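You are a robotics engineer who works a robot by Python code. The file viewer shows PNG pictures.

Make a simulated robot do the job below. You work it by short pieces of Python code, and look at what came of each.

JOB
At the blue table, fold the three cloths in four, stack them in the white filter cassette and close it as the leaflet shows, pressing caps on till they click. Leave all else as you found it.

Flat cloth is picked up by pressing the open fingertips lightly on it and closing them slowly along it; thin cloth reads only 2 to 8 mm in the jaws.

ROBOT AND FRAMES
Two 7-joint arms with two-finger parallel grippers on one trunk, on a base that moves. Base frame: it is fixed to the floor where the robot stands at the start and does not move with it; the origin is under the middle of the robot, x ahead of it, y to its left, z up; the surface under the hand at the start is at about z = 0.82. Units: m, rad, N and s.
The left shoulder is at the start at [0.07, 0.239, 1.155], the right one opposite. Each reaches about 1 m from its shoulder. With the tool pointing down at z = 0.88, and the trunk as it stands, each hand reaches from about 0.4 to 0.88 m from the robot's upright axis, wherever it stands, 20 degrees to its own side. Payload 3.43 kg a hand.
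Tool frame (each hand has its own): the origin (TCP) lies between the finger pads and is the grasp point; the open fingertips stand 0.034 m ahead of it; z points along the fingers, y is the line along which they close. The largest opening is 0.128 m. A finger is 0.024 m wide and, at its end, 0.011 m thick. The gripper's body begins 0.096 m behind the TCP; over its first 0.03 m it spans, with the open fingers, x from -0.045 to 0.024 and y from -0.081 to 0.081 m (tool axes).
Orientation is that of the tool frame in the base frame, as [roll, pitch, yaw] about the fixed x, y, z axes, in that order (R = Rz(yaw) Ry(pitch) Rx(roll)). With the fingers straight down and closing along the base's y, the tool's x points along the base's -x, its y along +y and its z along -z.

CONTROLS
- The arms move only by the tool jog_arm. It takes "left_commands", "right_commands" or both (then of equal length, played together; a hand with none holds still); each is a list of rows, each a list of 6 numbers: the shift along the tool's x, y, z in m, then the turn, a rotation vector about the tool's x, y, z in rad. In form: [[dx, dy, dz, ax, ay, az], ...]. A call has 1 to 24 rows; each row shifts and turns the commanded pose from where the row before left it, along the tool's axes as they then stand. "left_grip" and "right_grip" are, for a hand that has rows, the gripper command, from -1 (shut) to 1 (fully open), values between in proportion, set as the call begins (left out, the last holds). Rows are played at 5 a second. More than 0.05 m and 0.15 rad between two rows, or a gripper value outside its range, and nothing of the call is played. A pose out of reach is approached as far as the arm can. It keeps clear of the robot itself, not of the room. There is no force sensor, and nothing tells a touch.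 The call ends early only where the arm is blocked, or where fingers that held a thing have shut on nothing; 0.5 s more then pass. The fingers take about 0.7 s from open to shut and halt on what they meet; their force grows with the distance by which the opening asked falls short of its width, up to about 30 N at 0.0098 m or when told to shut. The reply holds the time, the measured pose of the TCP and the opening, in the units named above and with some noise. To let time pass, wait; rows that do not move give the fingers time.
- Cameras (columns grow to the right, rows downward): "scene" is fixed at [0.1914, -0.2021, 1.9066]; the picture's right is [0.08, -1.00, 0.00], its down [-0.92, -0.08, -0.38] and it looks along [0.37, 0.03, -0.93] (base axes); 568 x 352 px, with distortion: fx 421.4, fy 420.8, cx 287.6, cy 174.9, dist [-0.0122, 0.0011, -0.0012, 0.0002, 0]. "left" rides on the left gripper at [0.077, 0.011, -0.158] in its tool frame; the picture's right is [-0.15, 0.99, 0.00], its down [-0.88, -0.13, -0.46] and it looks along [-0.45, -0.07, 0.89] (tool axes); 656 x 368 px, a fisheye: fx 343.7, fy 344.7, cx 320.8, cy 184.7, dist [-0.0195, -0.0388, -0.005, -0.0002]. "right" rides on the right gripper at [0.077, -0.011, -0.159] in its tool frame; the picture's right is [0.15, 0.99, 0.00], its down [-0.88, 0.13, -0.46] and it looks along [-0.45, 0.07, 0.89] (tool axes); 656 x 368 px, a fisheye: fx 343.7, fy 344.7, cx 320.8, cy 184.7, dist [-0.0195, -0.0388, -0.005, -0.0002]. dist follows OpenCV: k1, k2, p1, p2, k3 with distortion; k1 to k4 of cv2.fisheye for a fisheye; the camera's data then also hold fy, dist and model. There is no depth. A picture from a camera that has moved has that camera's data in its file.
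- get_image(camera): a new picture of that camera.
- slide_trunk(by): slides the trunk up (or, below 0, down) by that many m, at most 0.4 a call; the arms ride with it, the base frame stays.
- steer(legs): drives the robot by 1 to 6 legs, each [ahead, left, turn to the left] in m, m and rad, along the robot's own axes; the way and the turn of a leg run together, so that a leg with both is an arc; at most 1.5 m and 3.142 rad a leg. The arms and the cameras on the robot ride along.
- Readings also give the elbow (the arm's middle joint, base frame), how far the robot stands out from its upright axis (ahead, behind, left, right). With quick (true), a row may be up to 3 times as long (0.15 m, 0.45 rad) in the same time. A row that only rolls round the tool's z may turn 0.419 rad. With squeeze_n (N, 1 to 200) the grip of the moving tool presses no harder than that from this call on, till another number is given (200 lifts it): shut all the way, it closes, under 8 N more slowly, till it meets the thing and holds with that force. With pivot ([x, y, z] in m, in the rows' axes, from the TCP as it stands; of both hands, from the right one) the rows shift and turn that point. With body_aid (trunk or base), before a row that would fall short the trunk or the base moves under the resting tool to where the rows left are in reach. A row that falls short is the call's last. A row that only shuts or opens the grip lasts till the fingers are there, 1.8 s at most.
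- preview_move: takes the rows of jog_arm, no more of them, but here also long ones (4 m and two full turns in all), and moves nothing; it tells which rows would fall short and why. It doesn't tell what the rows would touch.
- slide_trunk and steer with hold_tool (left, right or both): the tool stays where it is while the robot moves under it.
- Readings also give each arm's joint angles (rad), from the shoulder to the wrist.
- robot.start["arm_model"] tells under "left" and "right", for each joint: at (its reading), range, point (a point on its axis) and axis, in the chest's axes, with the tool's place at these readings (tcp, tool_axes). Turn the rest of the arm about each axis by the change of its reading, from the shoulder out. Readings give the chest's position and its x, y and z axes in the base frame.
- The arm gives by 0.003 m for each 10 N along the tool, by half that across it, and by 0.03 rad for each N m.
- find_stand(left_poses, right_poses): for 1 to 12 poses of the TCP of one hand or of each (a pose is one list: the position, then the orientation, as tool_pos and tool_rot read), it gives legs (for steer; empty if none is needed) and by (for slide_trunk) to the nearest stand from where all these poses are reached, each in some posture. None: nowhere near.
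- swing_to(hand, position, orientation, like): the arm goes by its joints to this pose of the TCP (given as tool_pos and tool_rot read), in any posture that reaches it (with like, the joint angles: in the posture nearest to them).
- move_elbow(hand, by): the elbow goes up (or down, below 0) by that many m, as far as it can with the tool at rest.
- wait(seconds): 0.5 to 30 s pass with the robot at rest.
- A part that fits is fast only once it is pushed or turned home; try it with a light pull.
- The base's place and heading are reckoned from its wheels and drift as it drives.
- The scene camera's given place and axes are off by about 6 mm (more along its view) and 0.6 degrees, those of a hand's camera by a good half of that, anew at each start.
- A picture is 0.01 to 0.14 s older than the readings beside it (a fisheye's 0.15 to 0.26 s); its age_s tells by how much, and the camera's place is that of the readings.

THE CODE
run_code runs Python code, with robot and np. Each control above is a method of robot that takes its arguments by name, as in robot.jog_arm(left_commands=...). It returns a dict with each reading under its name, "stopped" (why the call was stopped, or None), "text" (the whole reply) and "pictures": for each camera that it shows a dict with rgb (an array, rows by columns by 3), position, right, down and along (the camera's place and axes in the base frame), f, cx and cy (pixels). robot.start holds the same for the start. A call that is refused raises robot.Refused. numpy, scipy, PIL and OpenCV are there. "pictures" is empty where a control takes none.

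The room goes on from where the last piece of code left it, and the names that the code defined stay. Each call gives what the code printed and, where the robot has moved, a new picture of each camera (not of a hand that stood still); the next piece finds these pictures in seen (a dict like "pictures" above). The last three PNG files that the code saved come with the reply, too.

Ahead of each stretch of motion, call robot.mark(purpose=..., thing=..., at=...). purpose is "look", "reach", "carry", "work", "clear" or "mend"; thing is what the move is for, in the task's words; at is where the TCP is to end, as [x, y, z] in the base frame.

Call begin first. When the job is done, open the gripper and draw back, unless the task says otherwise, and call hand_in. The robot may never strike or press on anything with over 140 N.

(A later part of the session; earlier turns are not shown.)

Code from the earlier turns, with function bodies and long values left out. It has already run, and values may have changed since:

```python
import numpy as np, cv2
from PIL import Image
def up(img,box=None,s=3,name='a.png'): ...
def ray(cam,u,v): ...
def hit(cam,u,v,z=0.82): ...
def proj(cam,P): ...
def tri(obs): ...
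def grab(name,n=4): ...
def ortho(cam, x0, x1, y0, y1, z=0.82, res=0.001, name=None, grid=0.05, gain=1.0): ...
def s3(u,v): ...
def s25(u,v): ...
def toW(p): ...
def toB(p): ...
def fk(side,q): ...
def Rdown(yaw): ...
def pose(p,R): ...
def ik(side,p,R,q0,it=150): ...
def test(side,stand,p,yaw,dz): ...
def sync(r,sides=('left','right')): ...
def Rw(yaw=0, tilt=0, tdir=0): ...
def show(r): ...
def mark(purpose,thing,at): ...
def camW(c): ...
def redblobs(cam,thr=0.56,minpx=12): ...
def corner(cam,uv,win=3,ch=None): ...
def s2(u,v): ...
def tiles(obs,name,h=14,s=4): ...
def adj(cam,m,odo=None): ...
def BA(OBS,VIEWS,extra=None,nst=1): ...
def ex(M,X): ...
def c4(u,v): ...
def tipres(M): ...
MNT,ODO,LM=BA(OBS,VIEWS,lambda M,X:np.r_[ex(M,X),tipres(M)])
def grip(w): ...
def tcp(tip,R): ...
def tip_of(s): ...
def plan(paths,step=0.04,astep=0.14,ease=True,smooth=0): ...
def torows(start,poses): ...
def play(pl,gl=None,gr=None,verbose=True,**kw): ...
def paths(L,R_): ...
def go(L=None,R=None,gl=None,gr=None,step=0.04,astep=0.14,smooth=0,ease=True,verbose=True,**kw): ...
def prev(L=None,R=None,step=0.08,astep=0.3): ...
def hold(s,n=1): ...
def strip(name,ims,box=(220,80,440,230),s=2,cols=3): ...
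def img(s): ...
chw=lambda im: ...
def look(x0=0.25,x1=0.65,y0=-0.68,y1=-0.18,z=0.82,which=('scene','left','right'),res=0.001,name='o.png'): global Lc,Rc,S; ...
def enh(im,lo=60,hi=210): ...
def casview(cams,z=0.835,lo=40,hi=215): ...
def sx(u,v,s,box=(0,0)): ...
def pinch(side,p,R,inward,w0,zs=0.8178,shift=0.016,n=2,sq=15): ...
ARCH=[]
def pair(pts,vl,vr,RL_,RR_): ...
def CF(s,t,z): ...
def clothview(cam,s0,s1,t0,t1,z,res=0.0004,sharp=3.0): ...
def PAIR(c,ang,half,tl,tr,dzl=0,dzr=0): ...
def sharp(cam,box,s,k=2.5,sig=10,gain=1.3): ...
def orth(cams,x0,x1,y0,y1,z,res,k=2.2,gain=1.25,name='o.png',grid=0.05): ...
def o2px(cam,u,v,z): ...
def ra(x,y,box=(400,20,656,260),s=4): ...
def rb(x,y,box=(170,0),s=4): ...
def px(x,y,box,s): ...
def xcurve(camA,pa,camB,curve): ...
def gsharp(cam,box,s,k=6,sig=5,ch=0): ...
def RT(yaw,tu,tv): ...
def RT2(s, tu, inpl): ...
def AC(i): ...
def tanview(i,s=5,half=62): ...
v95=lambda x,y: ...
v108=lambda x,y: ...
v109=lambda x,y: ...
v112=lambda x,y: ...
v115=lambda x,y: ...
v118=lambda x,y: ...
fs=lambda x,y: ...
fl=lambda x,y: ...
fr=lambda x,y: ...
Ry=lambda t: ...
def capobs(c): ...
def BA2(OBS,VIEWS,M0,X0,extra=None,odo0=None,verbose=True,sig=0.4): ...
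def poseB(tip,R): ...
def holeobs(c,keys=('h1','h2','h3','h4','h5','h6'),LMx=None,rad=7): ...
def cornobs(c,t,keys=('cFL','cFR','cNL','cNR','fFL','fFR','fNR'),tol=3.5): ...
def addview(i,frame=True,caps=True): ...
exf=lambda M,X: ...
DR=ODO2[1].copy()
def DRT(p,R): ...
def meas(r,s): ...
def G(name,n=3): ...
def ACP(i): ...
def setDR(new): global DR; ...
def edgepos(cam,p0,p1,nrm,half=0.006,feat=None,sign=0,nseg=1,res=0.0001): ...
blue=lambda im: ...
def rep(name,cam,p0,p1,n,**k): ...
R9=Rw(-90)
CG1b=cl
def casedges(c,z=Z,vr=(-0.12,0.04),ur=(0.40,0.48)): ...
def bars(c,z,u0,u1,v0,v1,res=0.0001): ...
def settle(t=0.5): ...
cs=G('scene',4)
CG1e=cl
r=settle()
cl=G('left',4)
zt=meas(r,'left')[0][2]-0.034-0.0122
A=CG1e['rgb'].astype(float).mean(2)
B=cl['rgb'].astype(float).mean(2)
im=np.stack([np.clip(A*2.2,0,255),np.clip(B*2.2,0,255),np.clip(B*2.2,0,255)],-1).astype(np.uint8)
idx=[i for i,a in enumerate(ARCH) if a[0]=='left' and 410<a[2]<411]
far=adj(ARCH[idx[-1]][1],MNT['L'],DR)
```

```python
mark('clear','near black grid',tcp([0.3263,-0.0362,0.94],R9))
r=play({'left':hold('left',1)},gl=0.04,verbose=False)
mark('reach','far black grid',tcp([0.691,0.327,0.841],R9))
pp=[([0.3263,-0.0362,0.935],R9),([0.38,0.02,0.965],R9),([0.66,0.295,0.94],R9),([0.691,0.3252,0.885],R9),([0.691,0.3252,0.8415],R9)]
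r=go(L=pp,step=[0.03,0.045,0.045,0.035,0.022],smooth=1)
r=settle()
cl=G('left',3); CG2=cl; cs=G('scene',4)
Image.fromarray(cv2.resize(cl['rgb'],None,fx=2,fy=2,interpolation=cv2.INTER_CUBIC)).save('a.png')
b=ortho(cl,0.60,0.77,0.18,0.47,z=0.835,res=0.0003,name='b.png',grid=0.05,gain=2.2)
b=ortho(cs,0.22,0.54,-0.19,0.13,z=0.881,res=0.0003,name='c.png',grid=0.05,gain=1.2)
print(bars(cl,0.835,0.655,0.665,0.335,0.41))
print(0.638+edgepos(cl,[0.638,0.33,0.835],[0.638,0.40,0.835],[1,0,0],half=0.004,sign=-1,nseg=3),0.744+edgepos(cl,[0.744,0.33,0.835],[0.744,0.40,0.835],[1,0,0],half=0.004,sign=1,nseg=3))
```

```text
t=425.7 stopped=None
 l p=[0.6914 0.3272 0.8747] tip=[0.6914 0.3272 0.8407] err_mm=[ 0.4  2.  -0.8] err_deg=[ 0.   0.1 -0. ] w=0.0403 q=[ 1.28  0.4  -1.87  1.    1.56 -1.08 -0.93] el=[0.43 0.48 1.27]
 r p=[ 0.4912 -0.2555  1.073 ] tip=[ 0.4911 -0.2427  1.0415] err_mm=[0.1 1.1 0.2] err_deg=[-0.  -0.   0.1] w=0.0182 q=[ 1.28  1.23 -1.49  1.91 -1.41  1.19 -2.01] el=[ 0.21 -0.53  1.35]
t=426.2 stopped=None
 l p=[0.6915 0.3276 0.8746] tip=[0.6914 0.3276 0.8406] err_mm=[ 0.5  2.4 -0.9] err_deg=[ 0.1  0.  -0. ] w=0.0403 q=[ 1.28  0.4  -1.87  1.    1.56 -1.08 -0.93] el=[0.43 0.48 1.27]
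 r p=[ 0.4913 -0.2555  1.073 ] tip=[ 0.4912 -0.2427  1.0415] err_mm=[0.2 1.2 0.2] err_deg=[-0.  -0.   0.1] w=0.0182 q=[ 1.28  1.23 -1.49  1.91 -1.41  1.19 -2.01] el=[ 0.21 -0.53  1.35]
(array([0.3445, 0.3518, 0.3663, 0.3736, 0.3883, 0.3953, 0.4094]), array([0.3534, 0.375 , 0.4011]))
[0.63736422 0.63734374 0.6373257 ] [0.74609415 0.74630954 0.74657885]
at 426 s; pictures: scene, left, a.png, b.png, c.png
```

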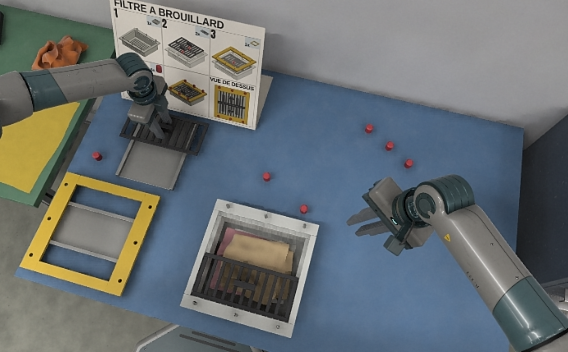

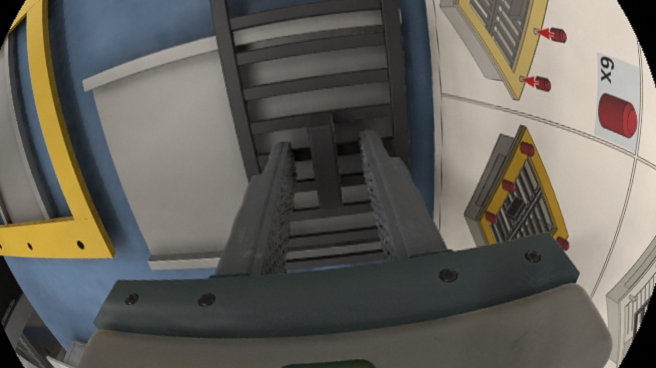

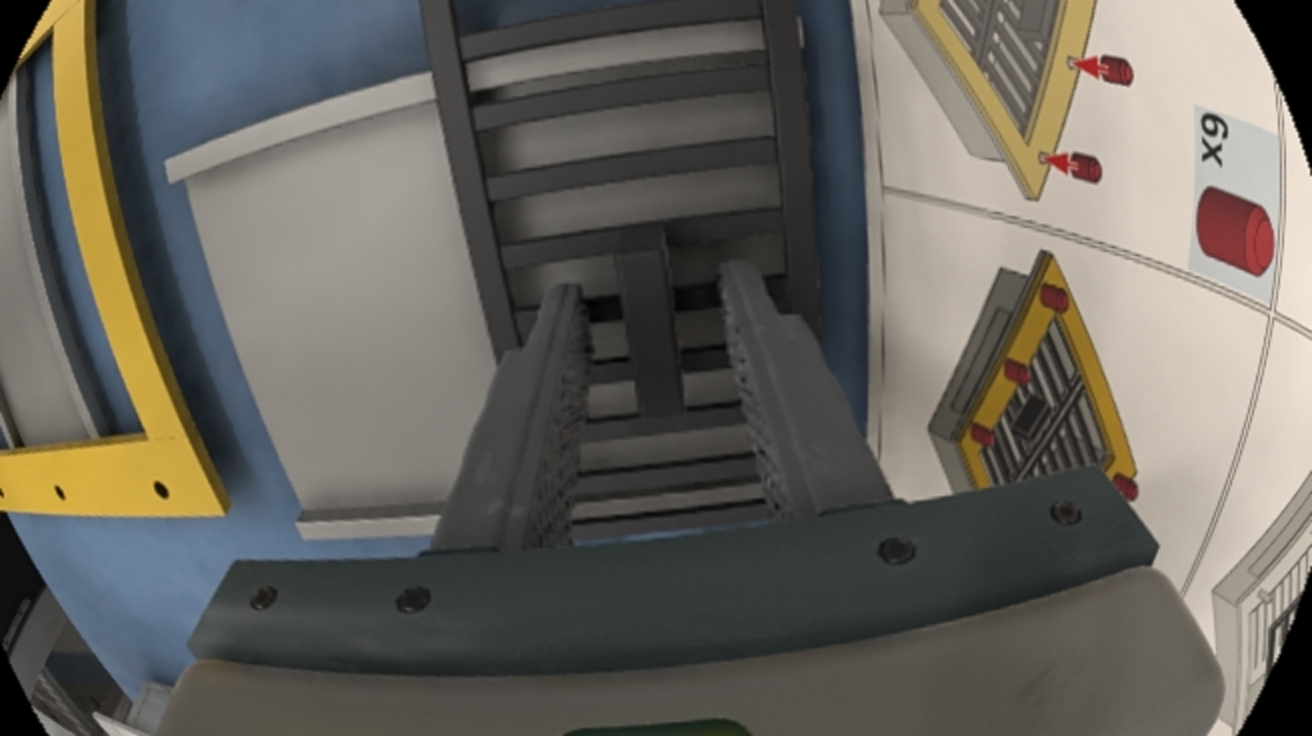

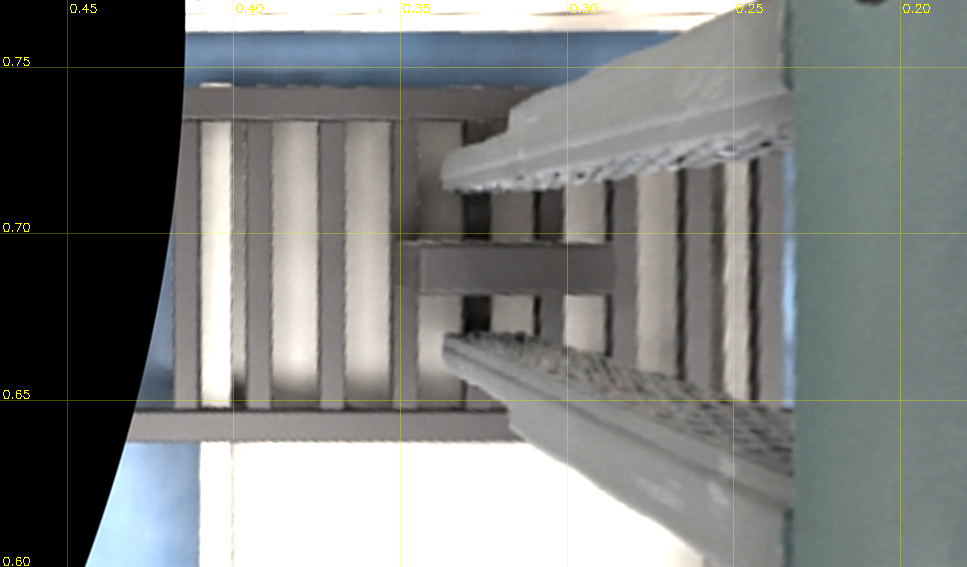

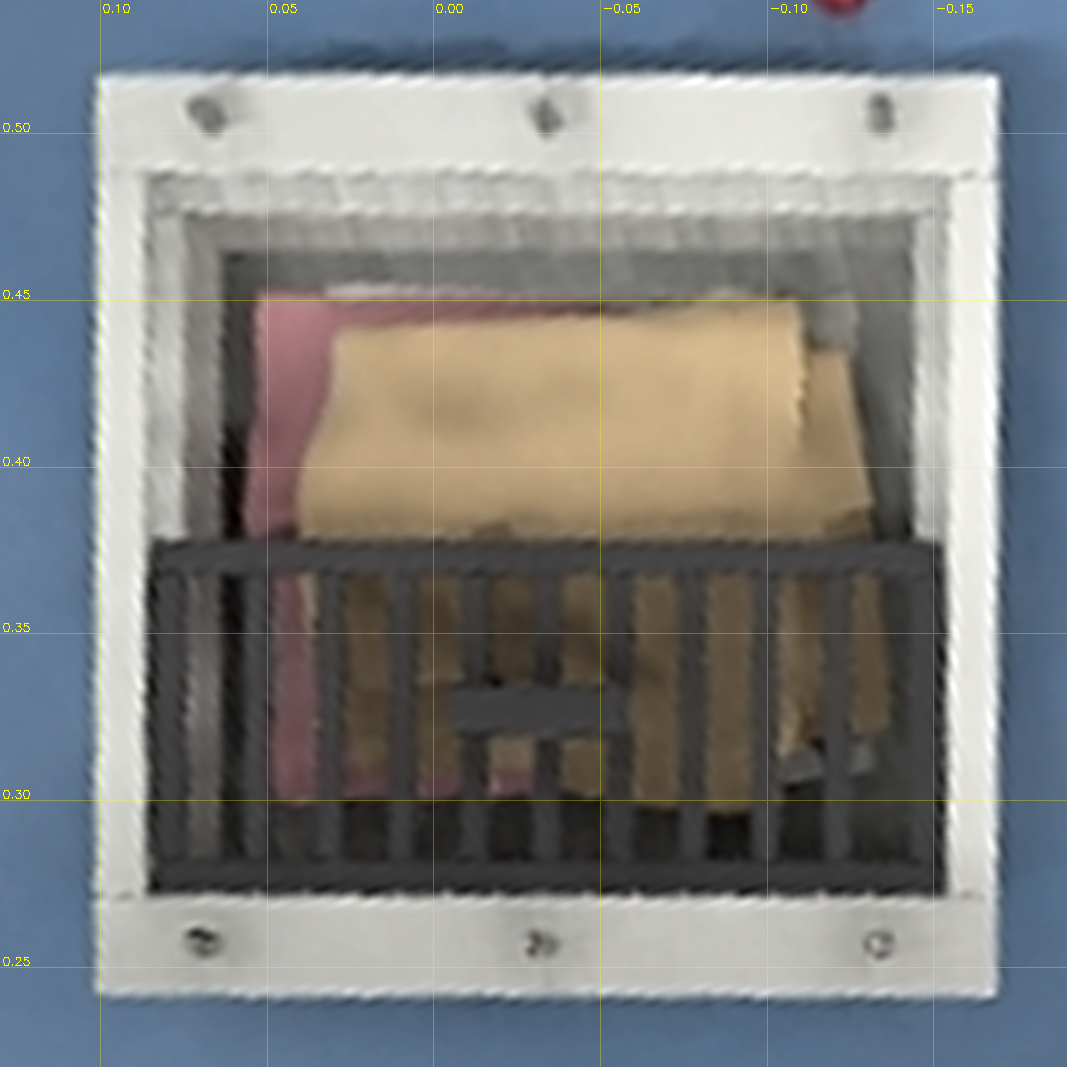

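```python
r=play({'left':hold('left',3)},gl=0.0,squeeze_n=200)
assert 0.009<r['left_width']<0.016
mark('carry','far black grid',tcp([0.4346,-0.036,0.889],R9))
pp=[([0.691,0.3252,0.872],R9),([0.67,0.295,0.94],R9),([0.475,0.02,0.96],R9),([0.4346,-0.0362,0.945],R9),([0.4346,-0.0362,0.9065],R9)]
r=go(L=pp,step=[0.015,0.04,0.04,0.03,0.02],smooth=1)
r=settle()
cl=G('left',4); cs=G('scene',4); CG2c=cl
Image.fromarray(cv2.resize(cl['rgb'],None,fx=2,fy=2,interpolation=cv2.INTER_CUBIC)).save('a.png')
b=ortho(cl,0.22,0.54,-0.19,0.13,z=0.8836,res=0.0003,name='b.png',grid=0.05,gain=1.2)
b=ortho(cs,0.22,0.54,-0.19,0.13,z=0.8836,res=0.0003,name='c.png',grid=0.05,gain=1.2)
for k,v in casedges(cl).items(): print('  ',k,v.round(4))
for dz in (0.0056,0.009,0.0122):
    zt=meas(r,'left')[0][2]-0.034-dz; print(zt)
    print(' held',bars(cl,zt,0.455,0.47,-0.025,0.045))
    print(' L u edges',0.381+edgepos(cl,[0.381,-0.05,zt],[0.381,0.04,zt],[1,0,0],half=0.004,nseg=3),0.488+edgepos(cl,[0.488,-0.05,zt],[0.488,0.03,zt],[1,0,0],sign=1,nseg=3))
```

```text
t=427.1 stopped=None
 l p=[0.6916 0.3274 0.8748] tip=[0.6916 0.3274 0.8408] err_mm=[ 0.6  2.2 -0.7] err_deg=[ 0.1  0.  -0. ] w=0.0133 q=[ 1.28  0.4  -1.87  1.    1.56 -1.08 -0.93] el=[0.43 0.48 1.27]
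 r p=[ 0.4912 -0.2555  1.073 ] tip=[ 0.4911 -0.2427  1.0415] err_mm=[0.1 1.1 0.2] err_deg=[-0.  -0.   0.1] w=0.0182 q=[ 1.28  1.23 -1.49  1.91 -1.41  1.19 -2.01] el=[ 0.21 -0.53  1.35]
t=431.3 stopped=None
 l p=[ 0.4352 -0.0337  0.9408] tip=[ 0.4352 -0.0338  0.9068] err_mm=[0.6 2.5 0.3] err_deg=[-0.2  0.1 -0. ] w=0.0133 q=[ 1.37 -0.06 -1.94  1.62  1.34 -1.23  0.18] el=[0.45 0.29 1.3 ]
 r p=[ 0.4913 -0.2554  1.073 ] tip=[ 0.4912 -0.2426  1.0415] err_mm=[0.2 1.3 0.2] err_deg=[-0.  -0.   0.1] w=0.0182 q=[ 1.28  1.22 -1.48  1.91 -1.41  1.19 -2.  ] el=[ 0.21 -0.53  1.35]
t=431.8 stopped=None
 l p=[ 0.4351 -0.0339  0.9405] tip=[ 0.435  -0.034   0.9065] err_mm=[0.5 2.3 0. ] err_deg=[-0.2  0.1 -0. ] w=0.0133 q=[ 1.37 -0.06 -1.94  1.61  1.34 -1.23  0.18] el=[0.45 0.29 1.3 ]
 r p=[ 0.4912 -0.2556  1.073 ] tip=[ 0.4912 -0.2428  1.0415] err_mm=[0.1 1.  0.2] err_deg=[-0.  -0.   0.1] w=0.0182 q=[ 1.28  1.22 -1.48  1.91 -1.41  1.19 -2.01] el=[ 0.21 -0.53  1.35]
   far_out [0.5191 0.5191 0.519  0.5191]
   far_reb [0.4908 0.4907 0.4908 0.4908]
   near_out [0.2433 0.2434 0.2434 0.2434]
   right_out [-0.168  -0.1688 -0.1678]
   right_reb [-0.1495 -0.1503 -0.1552]
   left_out [nan nan nan]
0.9008999999999999
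 held (array([-0.0084,  0.0059,  0.0271]), array([-0.0068,  0.0139,  0.035 ]))
 L u edges [0.38393165 0.38401366 0.38432509] [0.48722631 0.4874062  0.48729467]
0.8975
 held (array([-0.0093,  0.0052,  0.0268]), array([-0.0077,  0.0134,  0.0349]))
 L u edges [0.3829528  0.38306202 0.38356292] [0.48799809 0.4881379  0.48805327]
0.8943
 held (array([-0.0102,  0.0046,  0.0265]), array([-0.0086,  0.0129,  0.0347]))
 L u edges [0.38200557 0.38211003 0.38262119] [0.48872364 0.4888207  0.48876652]
at 432 s; pictures: scene, left, a.png, b.png, c.png
```

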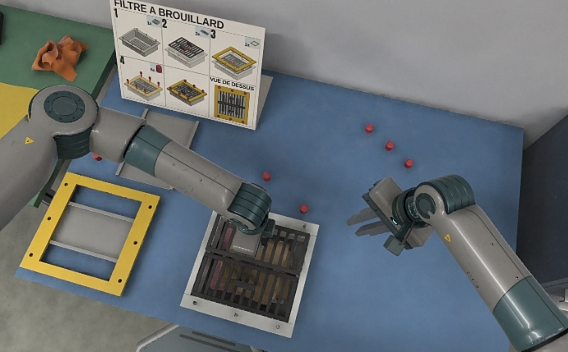

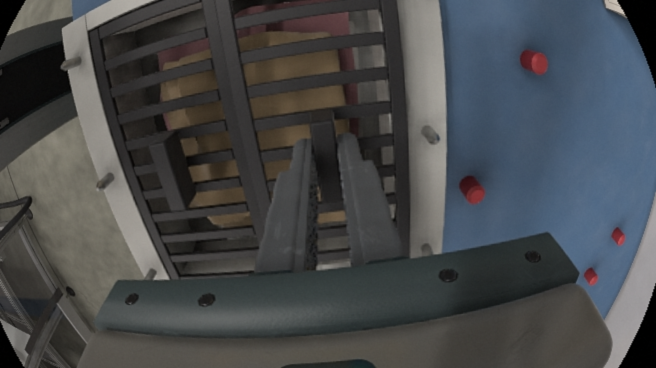

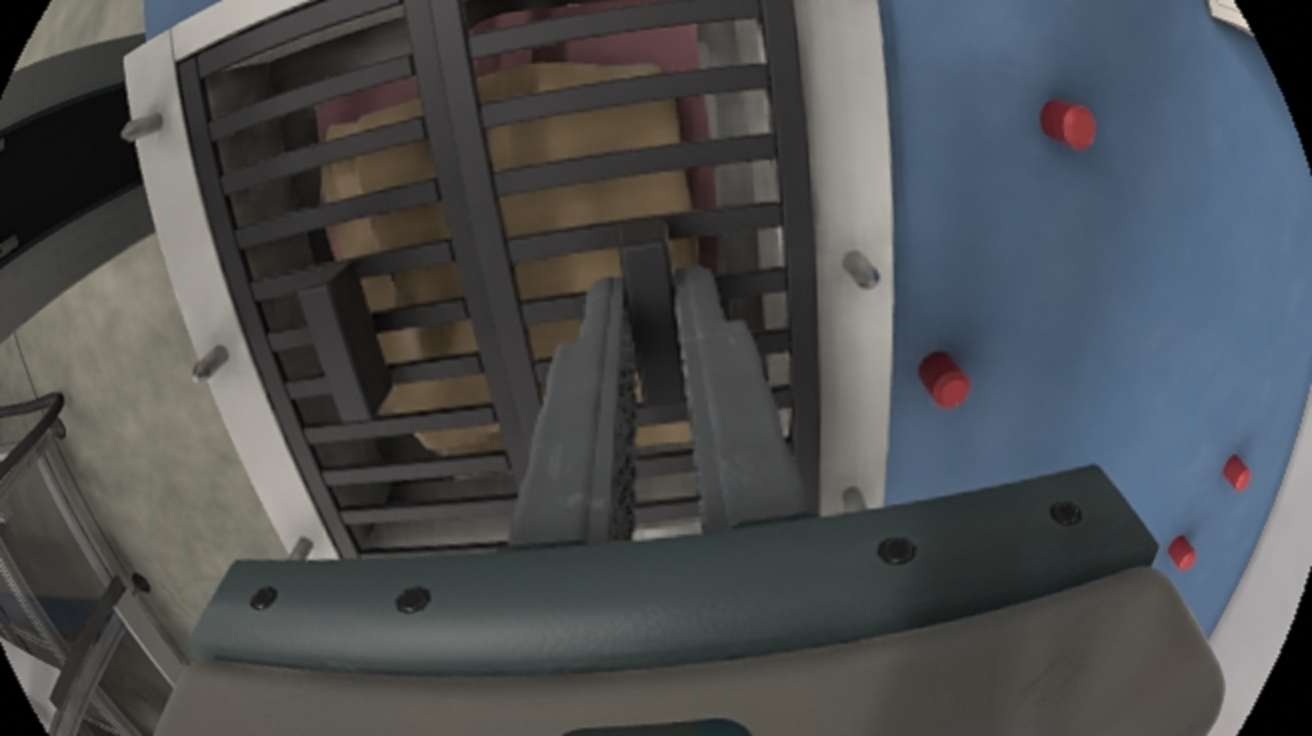

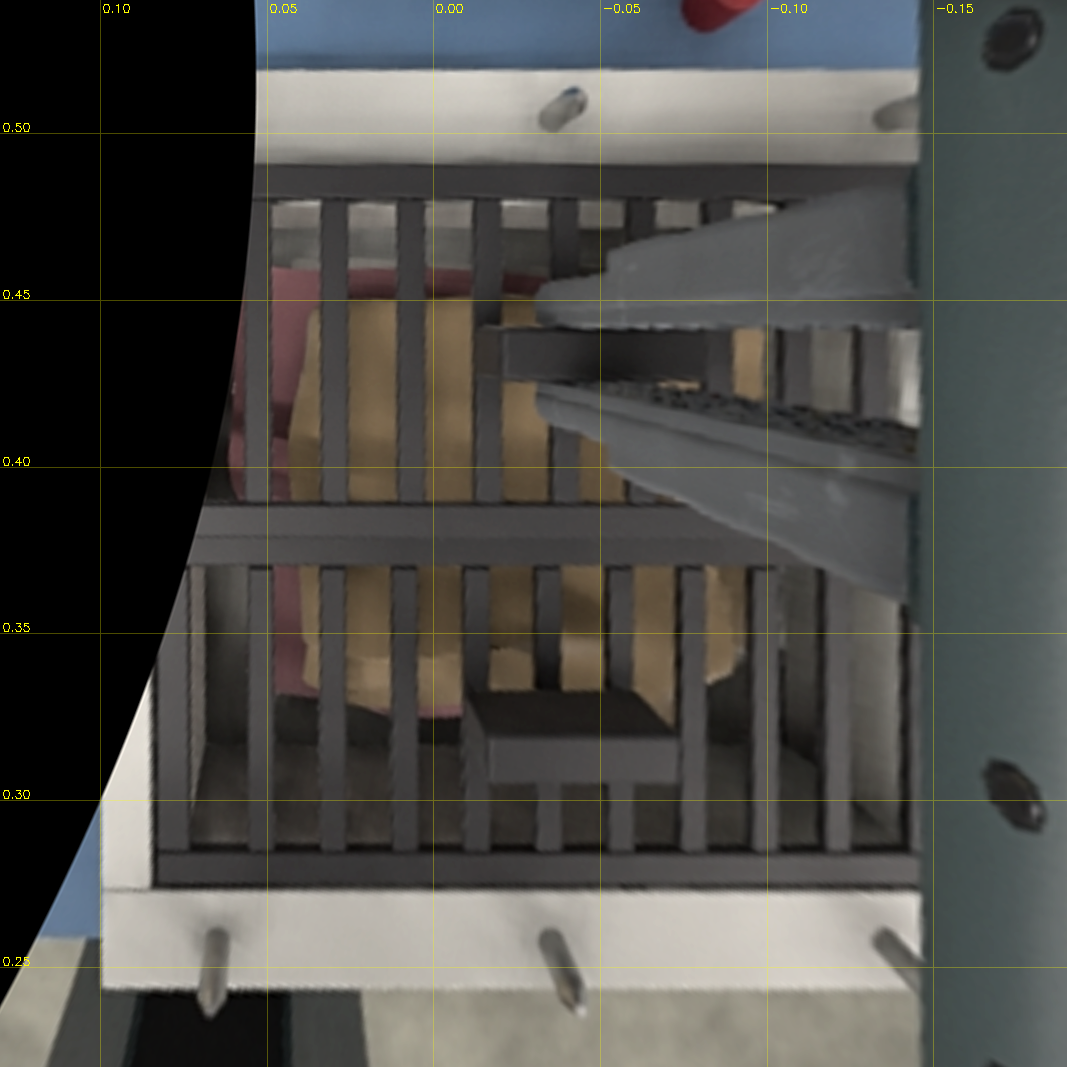

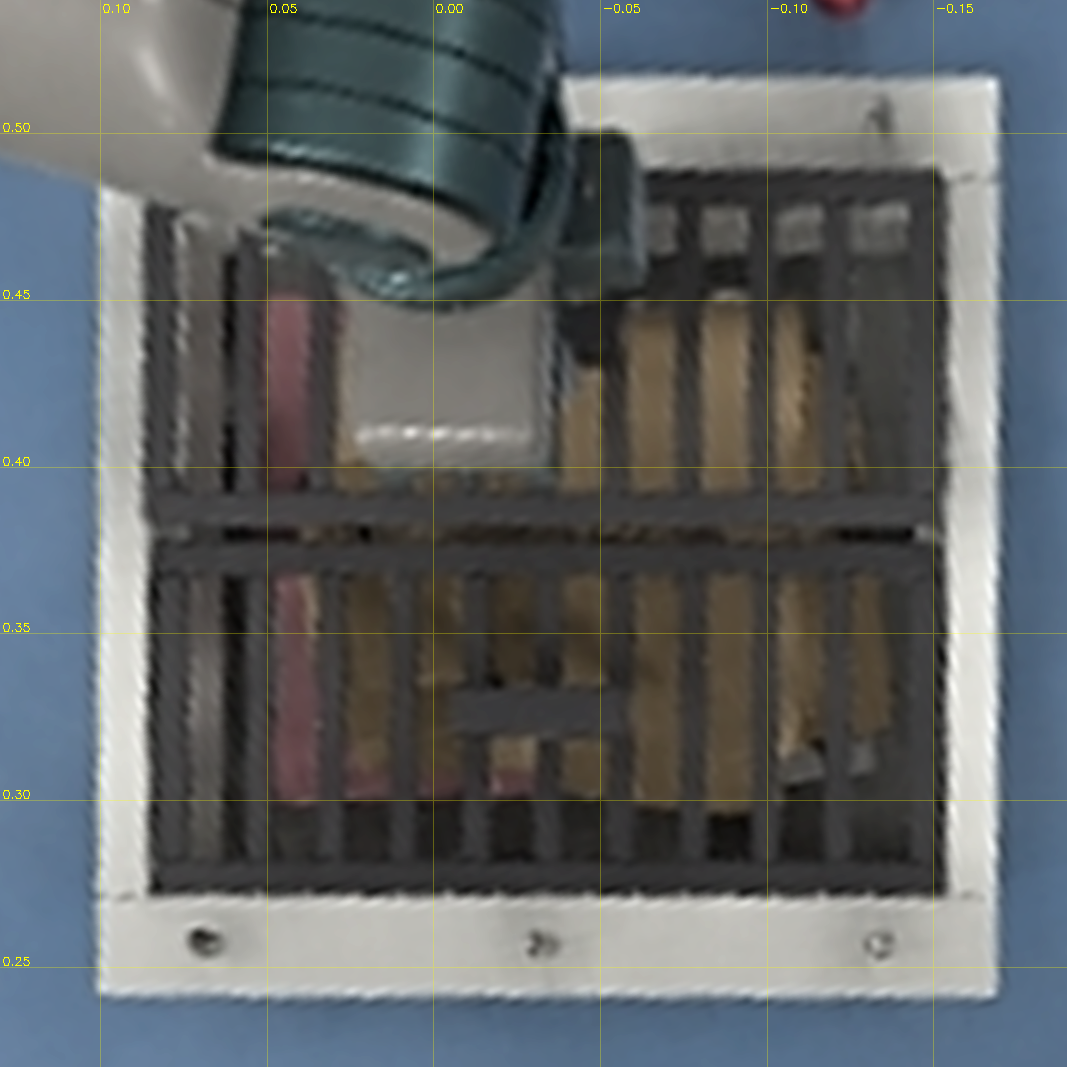

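```python
r=go(L=[([0.4338,-0.0362,0.9025],R9),([0.4338,-0.0362,0.8908],R9)],step=0.005,ease=False)
r=settle()
cl=G('left',4); cs=G('scene',4); CG2d=cl
b=ortho(cl,0.22,0.54,-0.19,0.13,z=0.881,res=0.0003,name='b.png',grid=0.05,gain=1.4)
b=ortho(cs,0.22,0.54,-0.19,0.13,z=0.881,res=0.0003,name='c.png',grid=0.05,gain=1.2)
zt=meas(r,'left')[0][2]-0.034-0.0122; print(zt)
print(' held',bars(cl,zt,0.455,0.47,-0.025,0.045)); print(' first',bars(cl,zt,0.345,0.365,-0.025,0.045))
```

```text
t=432.8 stopped=None
 l p=[ 0.4339 -0.0343  0.9268] tip=[ 0.434  -0.0344  0.8928] err_mm=[0.1 1.9 2. ] err_deg=[-0.1 -0.1 -0. ] w=0.0133 q=[ 1.35 -0.06 -1.95  1.6   1.32 -1.22  0.18] el=[0.45 0.28 1.29]
 r p=[ 0.4911 -0.2556  1.0732] tip=[ 0.491  -0.2427  1.0417] err_mm=[0.  1.1 0.4] err_deg=[-0.  -0.   0.1] w=0.0182 q=[ 1.28  1.22 -1.48  1.91 -1.41  1.19 -2.01] el=[ 0.21 -0.53  1.35]
t=433.3 stopped=None
 l p=[ 0.4339 -0.0343  0.9267] tip=[ 0.434  -0.0344  0.8927] err_mm=[0.1 1.9 1.9] err_deg=[-0.1 -0.1 -0. ] w=0.0133 q=[ 1.35 -0.06 -1.95  1.59  1.32 -1.22  0.18] el=[0.45 0.28 1.29]
 r p=[ 0.4911 -0.2555  1.073 ] tip=[ 0.491  -0.2426  1.0415] err_mm=[-0.   1.2  0.2] err_deg=[-0.  -0.   0.1] w=0.0182 q=[ 1.28  1.22 -1.48  1.91 -1.41  1.19 -2.01] el=[ 0.21 -0.53  1.35]
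0.8805
 held (array([-0.0103,  0.0044,  0.0115,  0.0262,  0.0333]), array([-0.0088,  0.0129,  0.0346]))
 first (array([-0.0103,  0.0114,  0.0259,  0.0331,  0.0397]), array([-0.0088,  0.0128,  0.0273,  0.0344]))
at 433 s; pictures: scene, left, b.png, c.png
```

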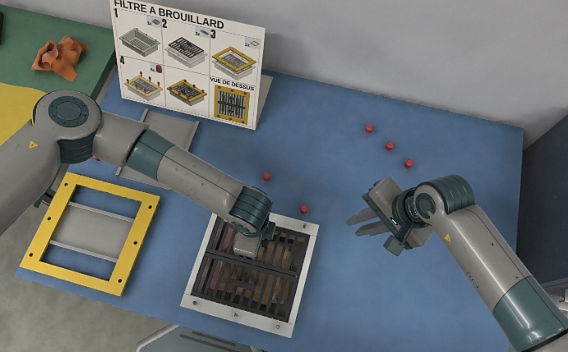

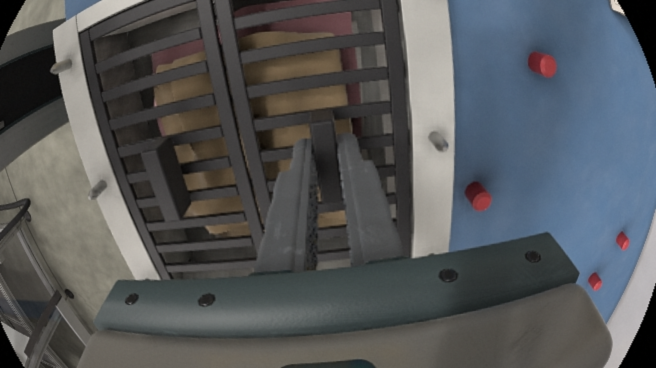

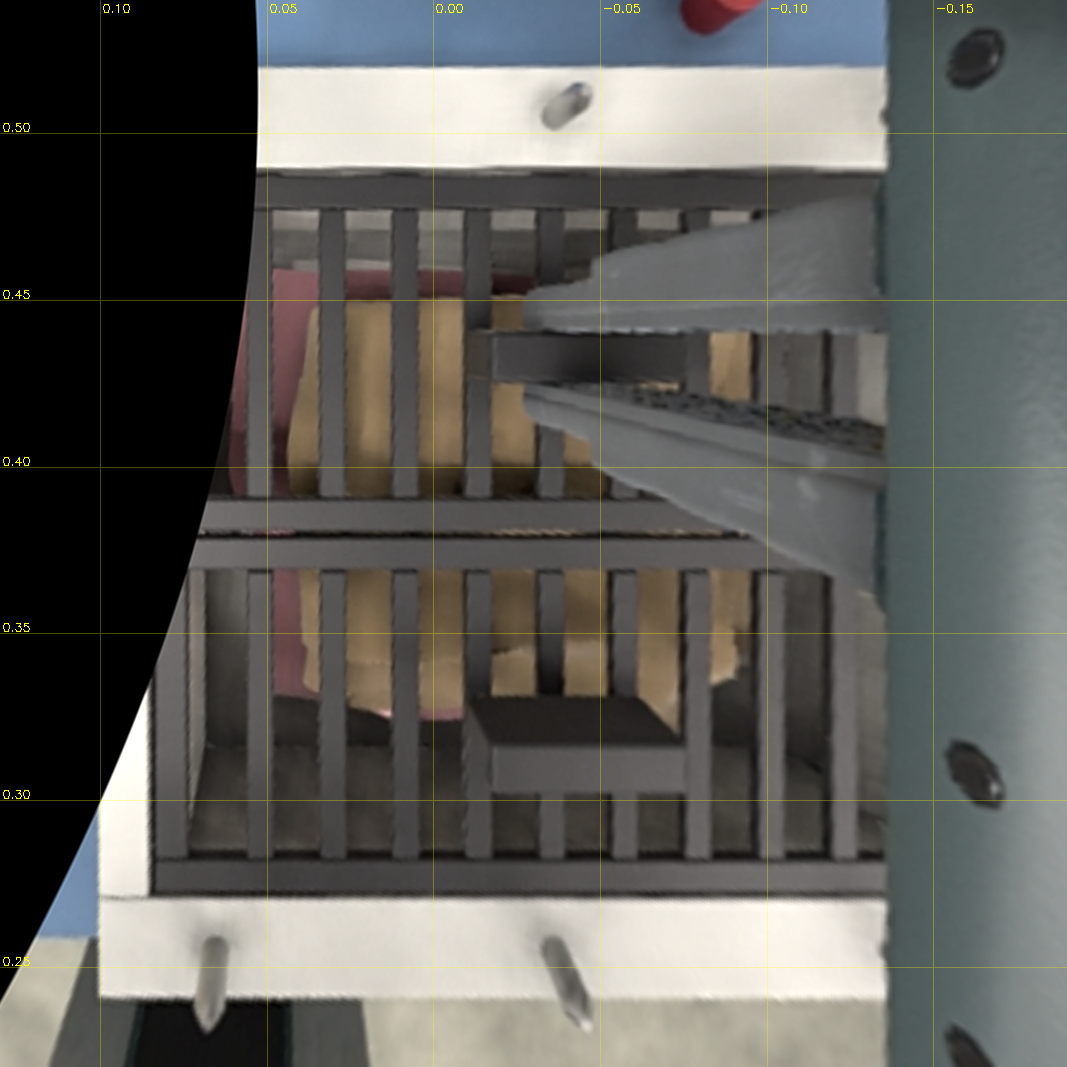

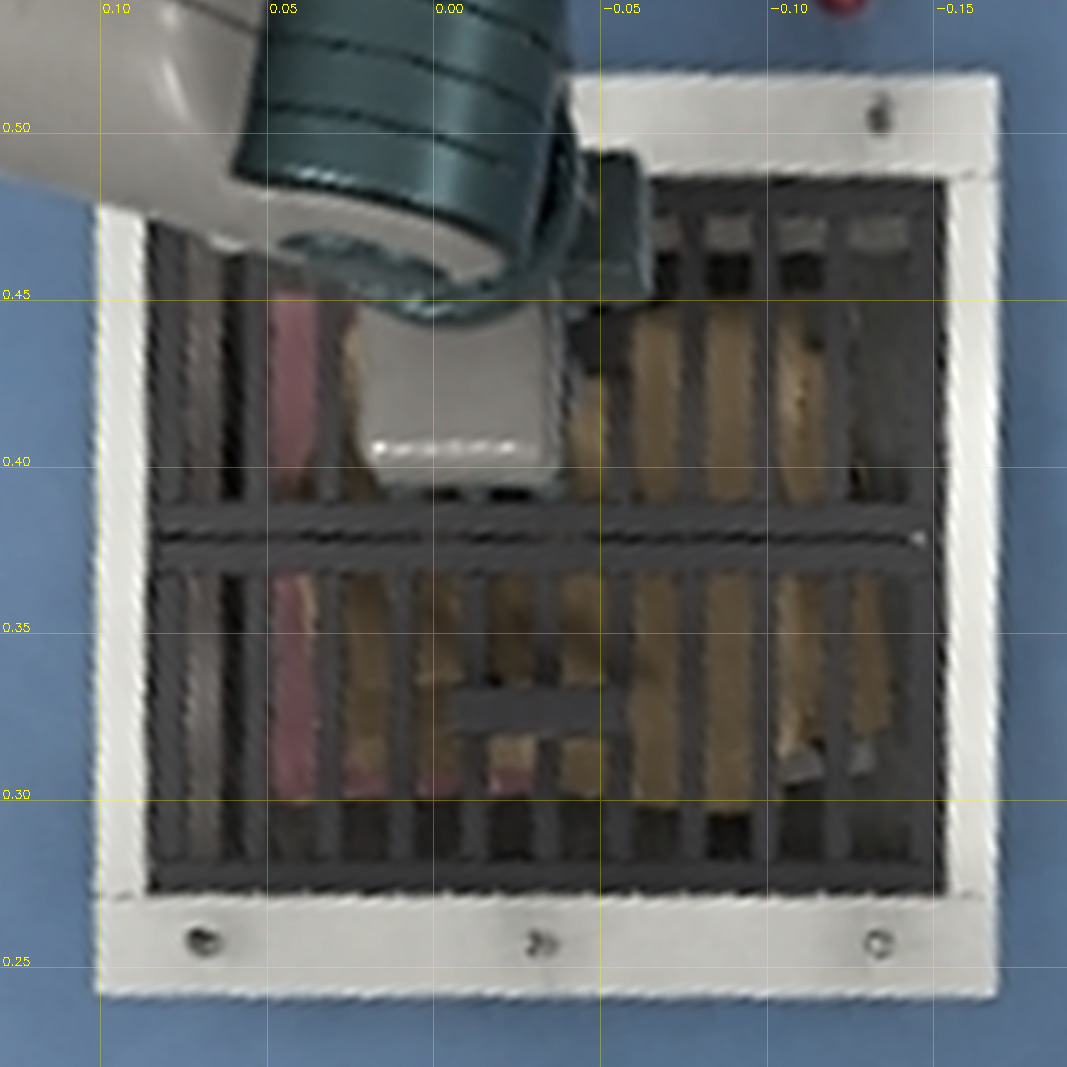

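```python
R18=Rw(-180)
PL=[([0.4338,-0.0362,0.935],R9),([0.42,0.15,0.97],Rw(-115)),([0.37,0.47,0.945],Rw(-172)),([0.360,0.514,0.895],R18)]
PR=[([0.488,-0.24,1.042],Rw(-38,21,90)),([0.47,-0.19,1.03],Rw(-70,14,90)),([0.39,0.16,0.975],Rw(-160,2,90)),([0.360,0.281,0.895],R18)]
def fpose(c,ang,z,half=0.117):
    a=np.radians(ang); d=np.array([-np.sin(a),np.cos(a)])
    return ([c[0]+half*d[0],c[1]+half*d[1],z],Rw(-180+ang)),([c[0]-half*d[0],c[1]-half*d[1],z],Rw(-180+ang))
FP=[fpose((0.36,0.399),0,0.832),fpose((0.36,0.399),0,0.90)]+[fpose((0.36+0.0195*t,0.399-0.433*t),90*t,0.95) for t in (0.25,0.5,0.75,1.0)]+[fpose((0.3795,-0.034),90,0.882)]
r=prev(L=PL+[f[0] for f in FP],R=PR+[f[1] for f in FP])
print({k:v for k,v in r.items() if k not in ('pictures','text')})
```

```text
every row is in reach
{'stopped': None, 'every row is in reach': ''}
at 433 s; pictures: scene
```

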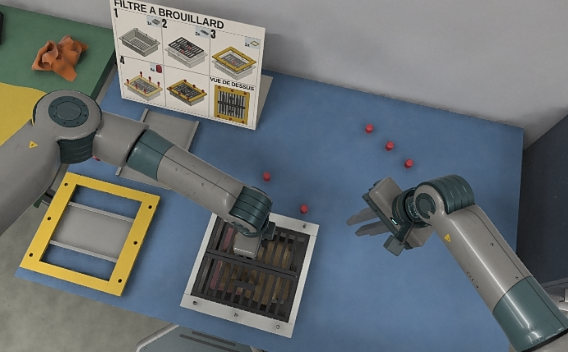

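```python
mark('clear','far black grid',tcp([0.4338,-0.0362,0.94],R9))
r=play({'left':hold('left',1)},gl=0.064,verbose=False)
mark('reach','yellow frame',tcp([0.36,0.516,0.832],R18))
r=go(L=PL,R=PR,gr=0.064,step=[0.03,0.045,0.045,0.035],smooth=1)
r=settle()
cl=G('left',4); cr=G('right',4); cs=G('scene',4); CF_L=cl; CF_R=cr
Image.fromarray(np.vstack([cv2.resize(c['rgb'],None,fx=1.6,fy=1.6,interpolation=cv2.INTER_CUBIC) for c in (cl,cr)])).save('a.png')
b=ortho(cl,0.20,0.52,0.24,0.56,z=0.841,res=0.0003,name='b.png',grid=0.05,gain=1.1)
b=ortho(cr,0.20,0.52,0.24,0.56,z=0.841,res=0.0003,name='c.png',grid=0.05,gain=1.2)
```

```text
t=440.0 stopped=None
 l p=[0.3603 0.5166 0.9289] tip=[0.3602 0.5164 0.8949] err_mm=[ 0.3  2.6 -0.1] err_deg=[-0.3  0.3  0.1] w=0.0644 q=[ 1.42  1.27 -2.14  2.16  1.09 -1.02 -2.1 ] el=[0.19 0.74 1.36]
 r p=[0.3599 0.2821 0.9287] tip=[0.36   0.2821 0.8947] err_mm=[-0.1  1.1 -0.3] err_deg=[-0.1 -0.1  0.3] w=0.0640 q=[ 0.96 -0.12 -1.59  1.65 -2.18  1.66  1.74] el=[ 0.38 -0.06  1.15]
t=440.5 stopped=None
 l p=[0.3604 0.5166 0.929 ] tip=[0.3603 0.5164 0.895 ] err_mm=[0.4 2.6 0. ] err_deg=[-0.4  0.3  0.1] w=0.0644 q=[ 1.42  1.27 -2.14  2.16  1.09 -1.02 -2.11] el=[0.19 0.74 1.36]
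 r p=[0.36   0.2822 0.9286] tip=[0.3601 0.2821 0.8946] err_mm=[ 0.   1.2 -0.4] err_deg=[-0.1 -0.1  0.3] w=0.0640 q=[ 0.96 -0.12 -1.59  1.65 -2.17  1.66  1.74] el=[ 0.38 -0.06  1.15]
at 441 s; pictures: scene, right, left, a.png, b.png, c.png
```

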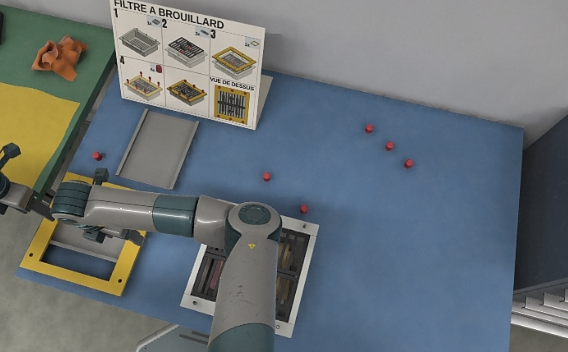

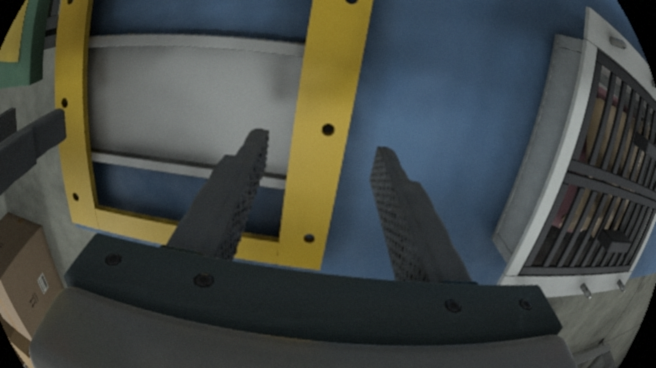

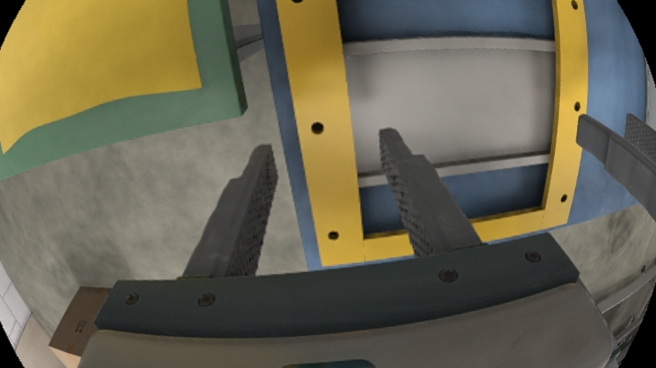

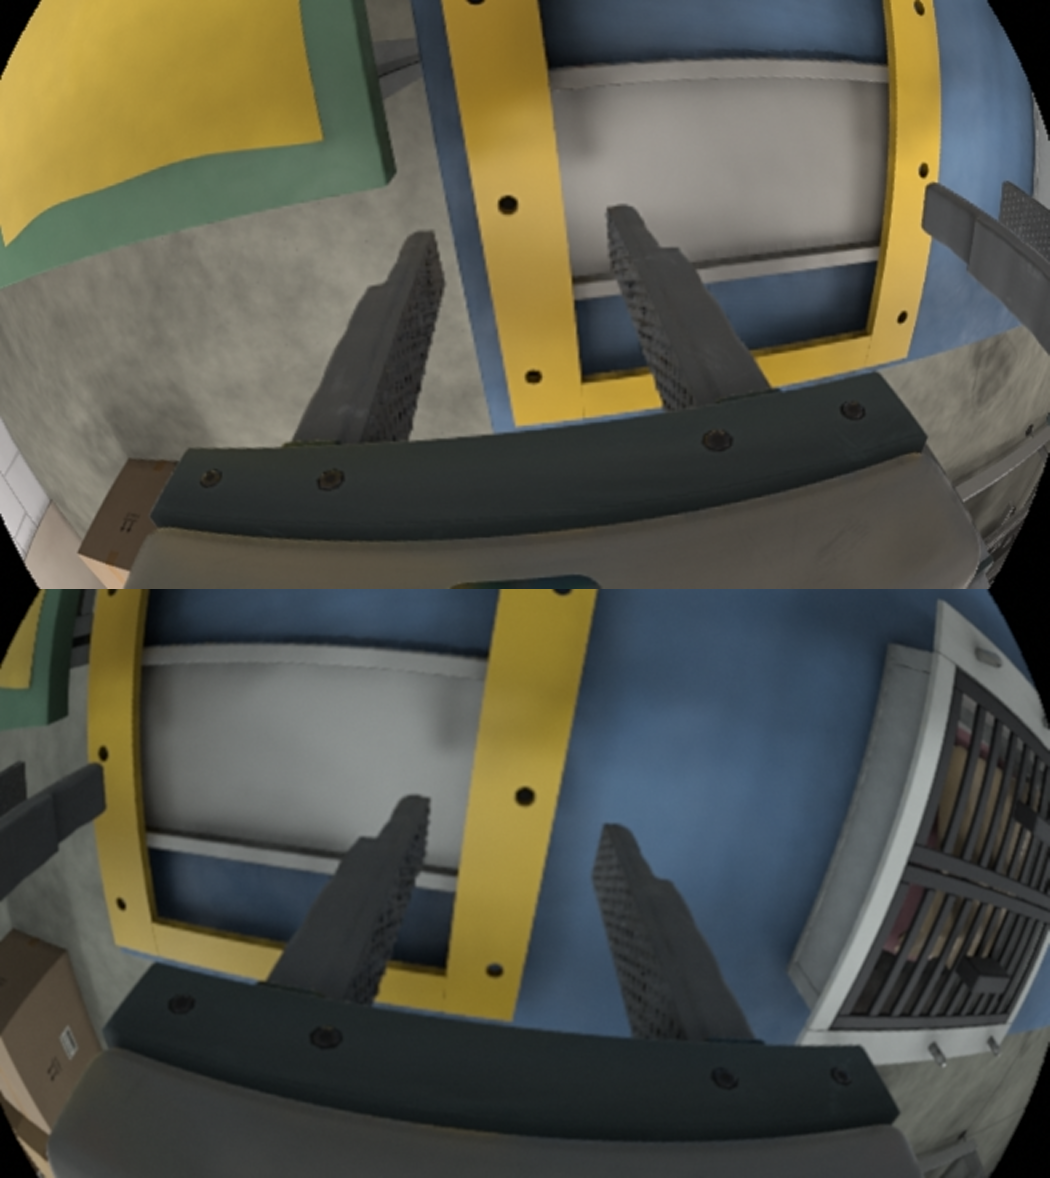

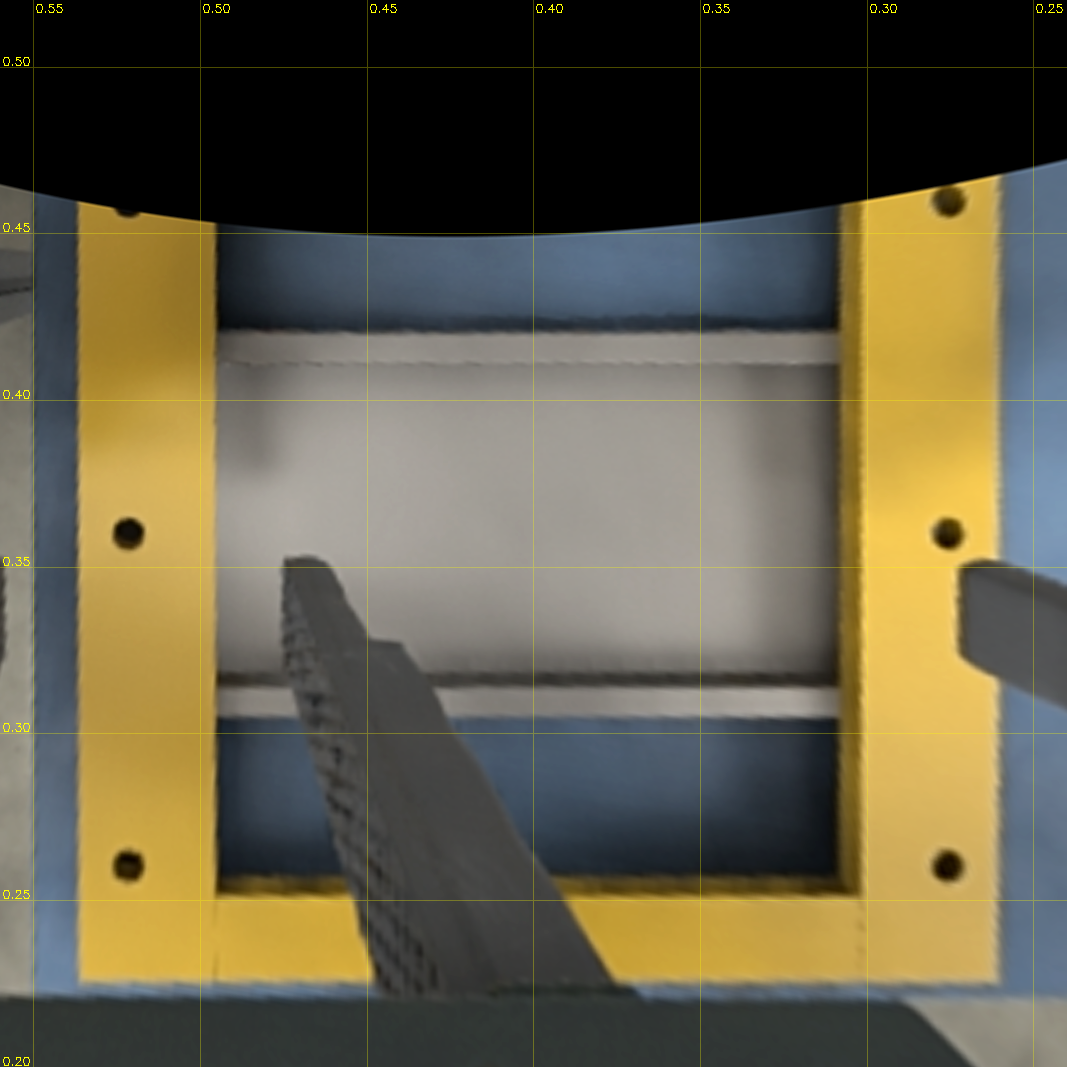

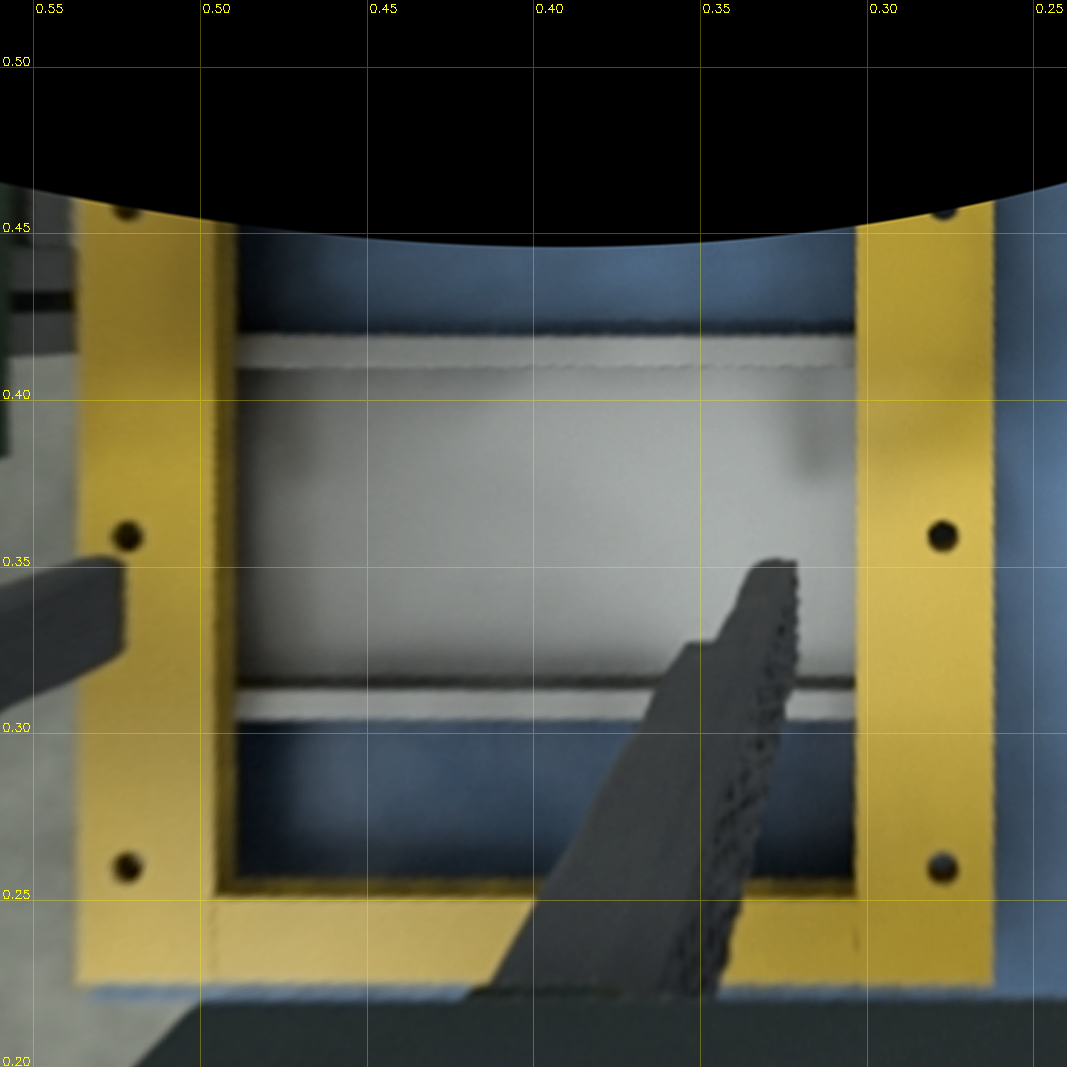

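```python
r=go(L=[([0.3598,0.5135,0.8308],R18)],R=[([0.3593,0.2816,0.8310],R18)],step=0.022)
assert abs(meas(r,'left')[0][2]-0.034-0.8308)<0.002 and abs(meas(r,'right')[0][2]-0.034-0.831)<0.002
r=play({'left':hold('left',1),'right':hold('right',1)},gl=0.0,gr=0.0,squeeze_n=200)
r=settle()
cl=G('left',4); cr=G('right',4); CF_L1=cl; CF_R1=cr; PF0={s:meas(r,s) for s in ('left','right')}
Image.fromarray(np.vstack([cv2.resize(c['rgb'],None,fx=1.6,fy=1.6,interpolation=cv2.INTER_CUBIC) for c in (cl,cr)])).save('a.png')
b=ortho(cl,0.20,0.52,0.24,0.56,z=0.841,res=0.0003,name='b.png',grid=0.05,gain=1.1)
b=ortho(cr,0.20,0.52,0.24,0.56,z=0.841,res=0.0003,name='c.png',grid=0.05,gain=1.2)
```

```text
t=441.9 stopped=None
 l p=[0.3592 0.515  0.8638] tip=[0.3592 0.5149 0.8298] err_mm=[-0.6  1.5 -1. ] err_deg=[-0.3 -0.   0.1] w=0.0644 q=[ 1.28  1.18 -2.15  2.04  0.99 -0.9  -2.04] el=[0.21 0.73 1.32]
 r p=[0.359  0.2821 0.8645] tip=[0.359  0.282  0.8305] err_mm=[-0.3  0.5 -0.5] err_deg=[-0.1 -0.   0.3] w=0.0640 q=[ 0.89 -0.12 -1.66  1.53 -2.25  1.56  1.68] el=[ 0.37 -0.06  1.13]
t=443.0 stopped=None
 l p=[0.3598 0.5162 0.8641] tip=[0.3597 0.516  0.8301] err_mm=[-0.   2.7 -0.7] err_deg=[-0.3  0.2 -0. ] w=0.0409 q=[ 1.28  1.18 -2.15  2.04  1.   -0.9  -2.05] el=[0.21 0.73 1.32]
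 r p=[0.3595 0.2814 0.8644] tip=[0.3595 0.2812 0.8304] err_mm=[ 0.2 -0.2 -0.6] err_deg=[-0.3  0.1  0.2] w=0.0409 q=[ 0.89 -0.12 -1.65  1.53 -2.24  1.56  1.68] el=[ 0.37 -0.06  1.13]
t=443.5 stopped=None
 l p=[0.3598 0.5162 0.8641] tip=[0.3597 0.516  0.8301] err_mm=[-0.   2.7 -0.7] err_deg=[-0.3  0.2 -0. ] w=0.0409 q=[ 1.28  1.18 -2.15  2.04  1.   -0.9  -2.05] el=[0.21 0.73 1.32]
 r p=[0.3595 0.2814 0.8644] tip=[0.3595 0.2812 0.8304] err_mm=[ 0.2 -0.2 -0.6] err_deg=[-0.3  0.1  0.2] w=0.0409 q=[ 0.89 -0.12 -1.65  1.53 -2.24  1.56  1.68] el=[ 0.37 -0.06  1.13]
at 444 s; pictures: scene, right, left, a.png, b.png, c.png
```

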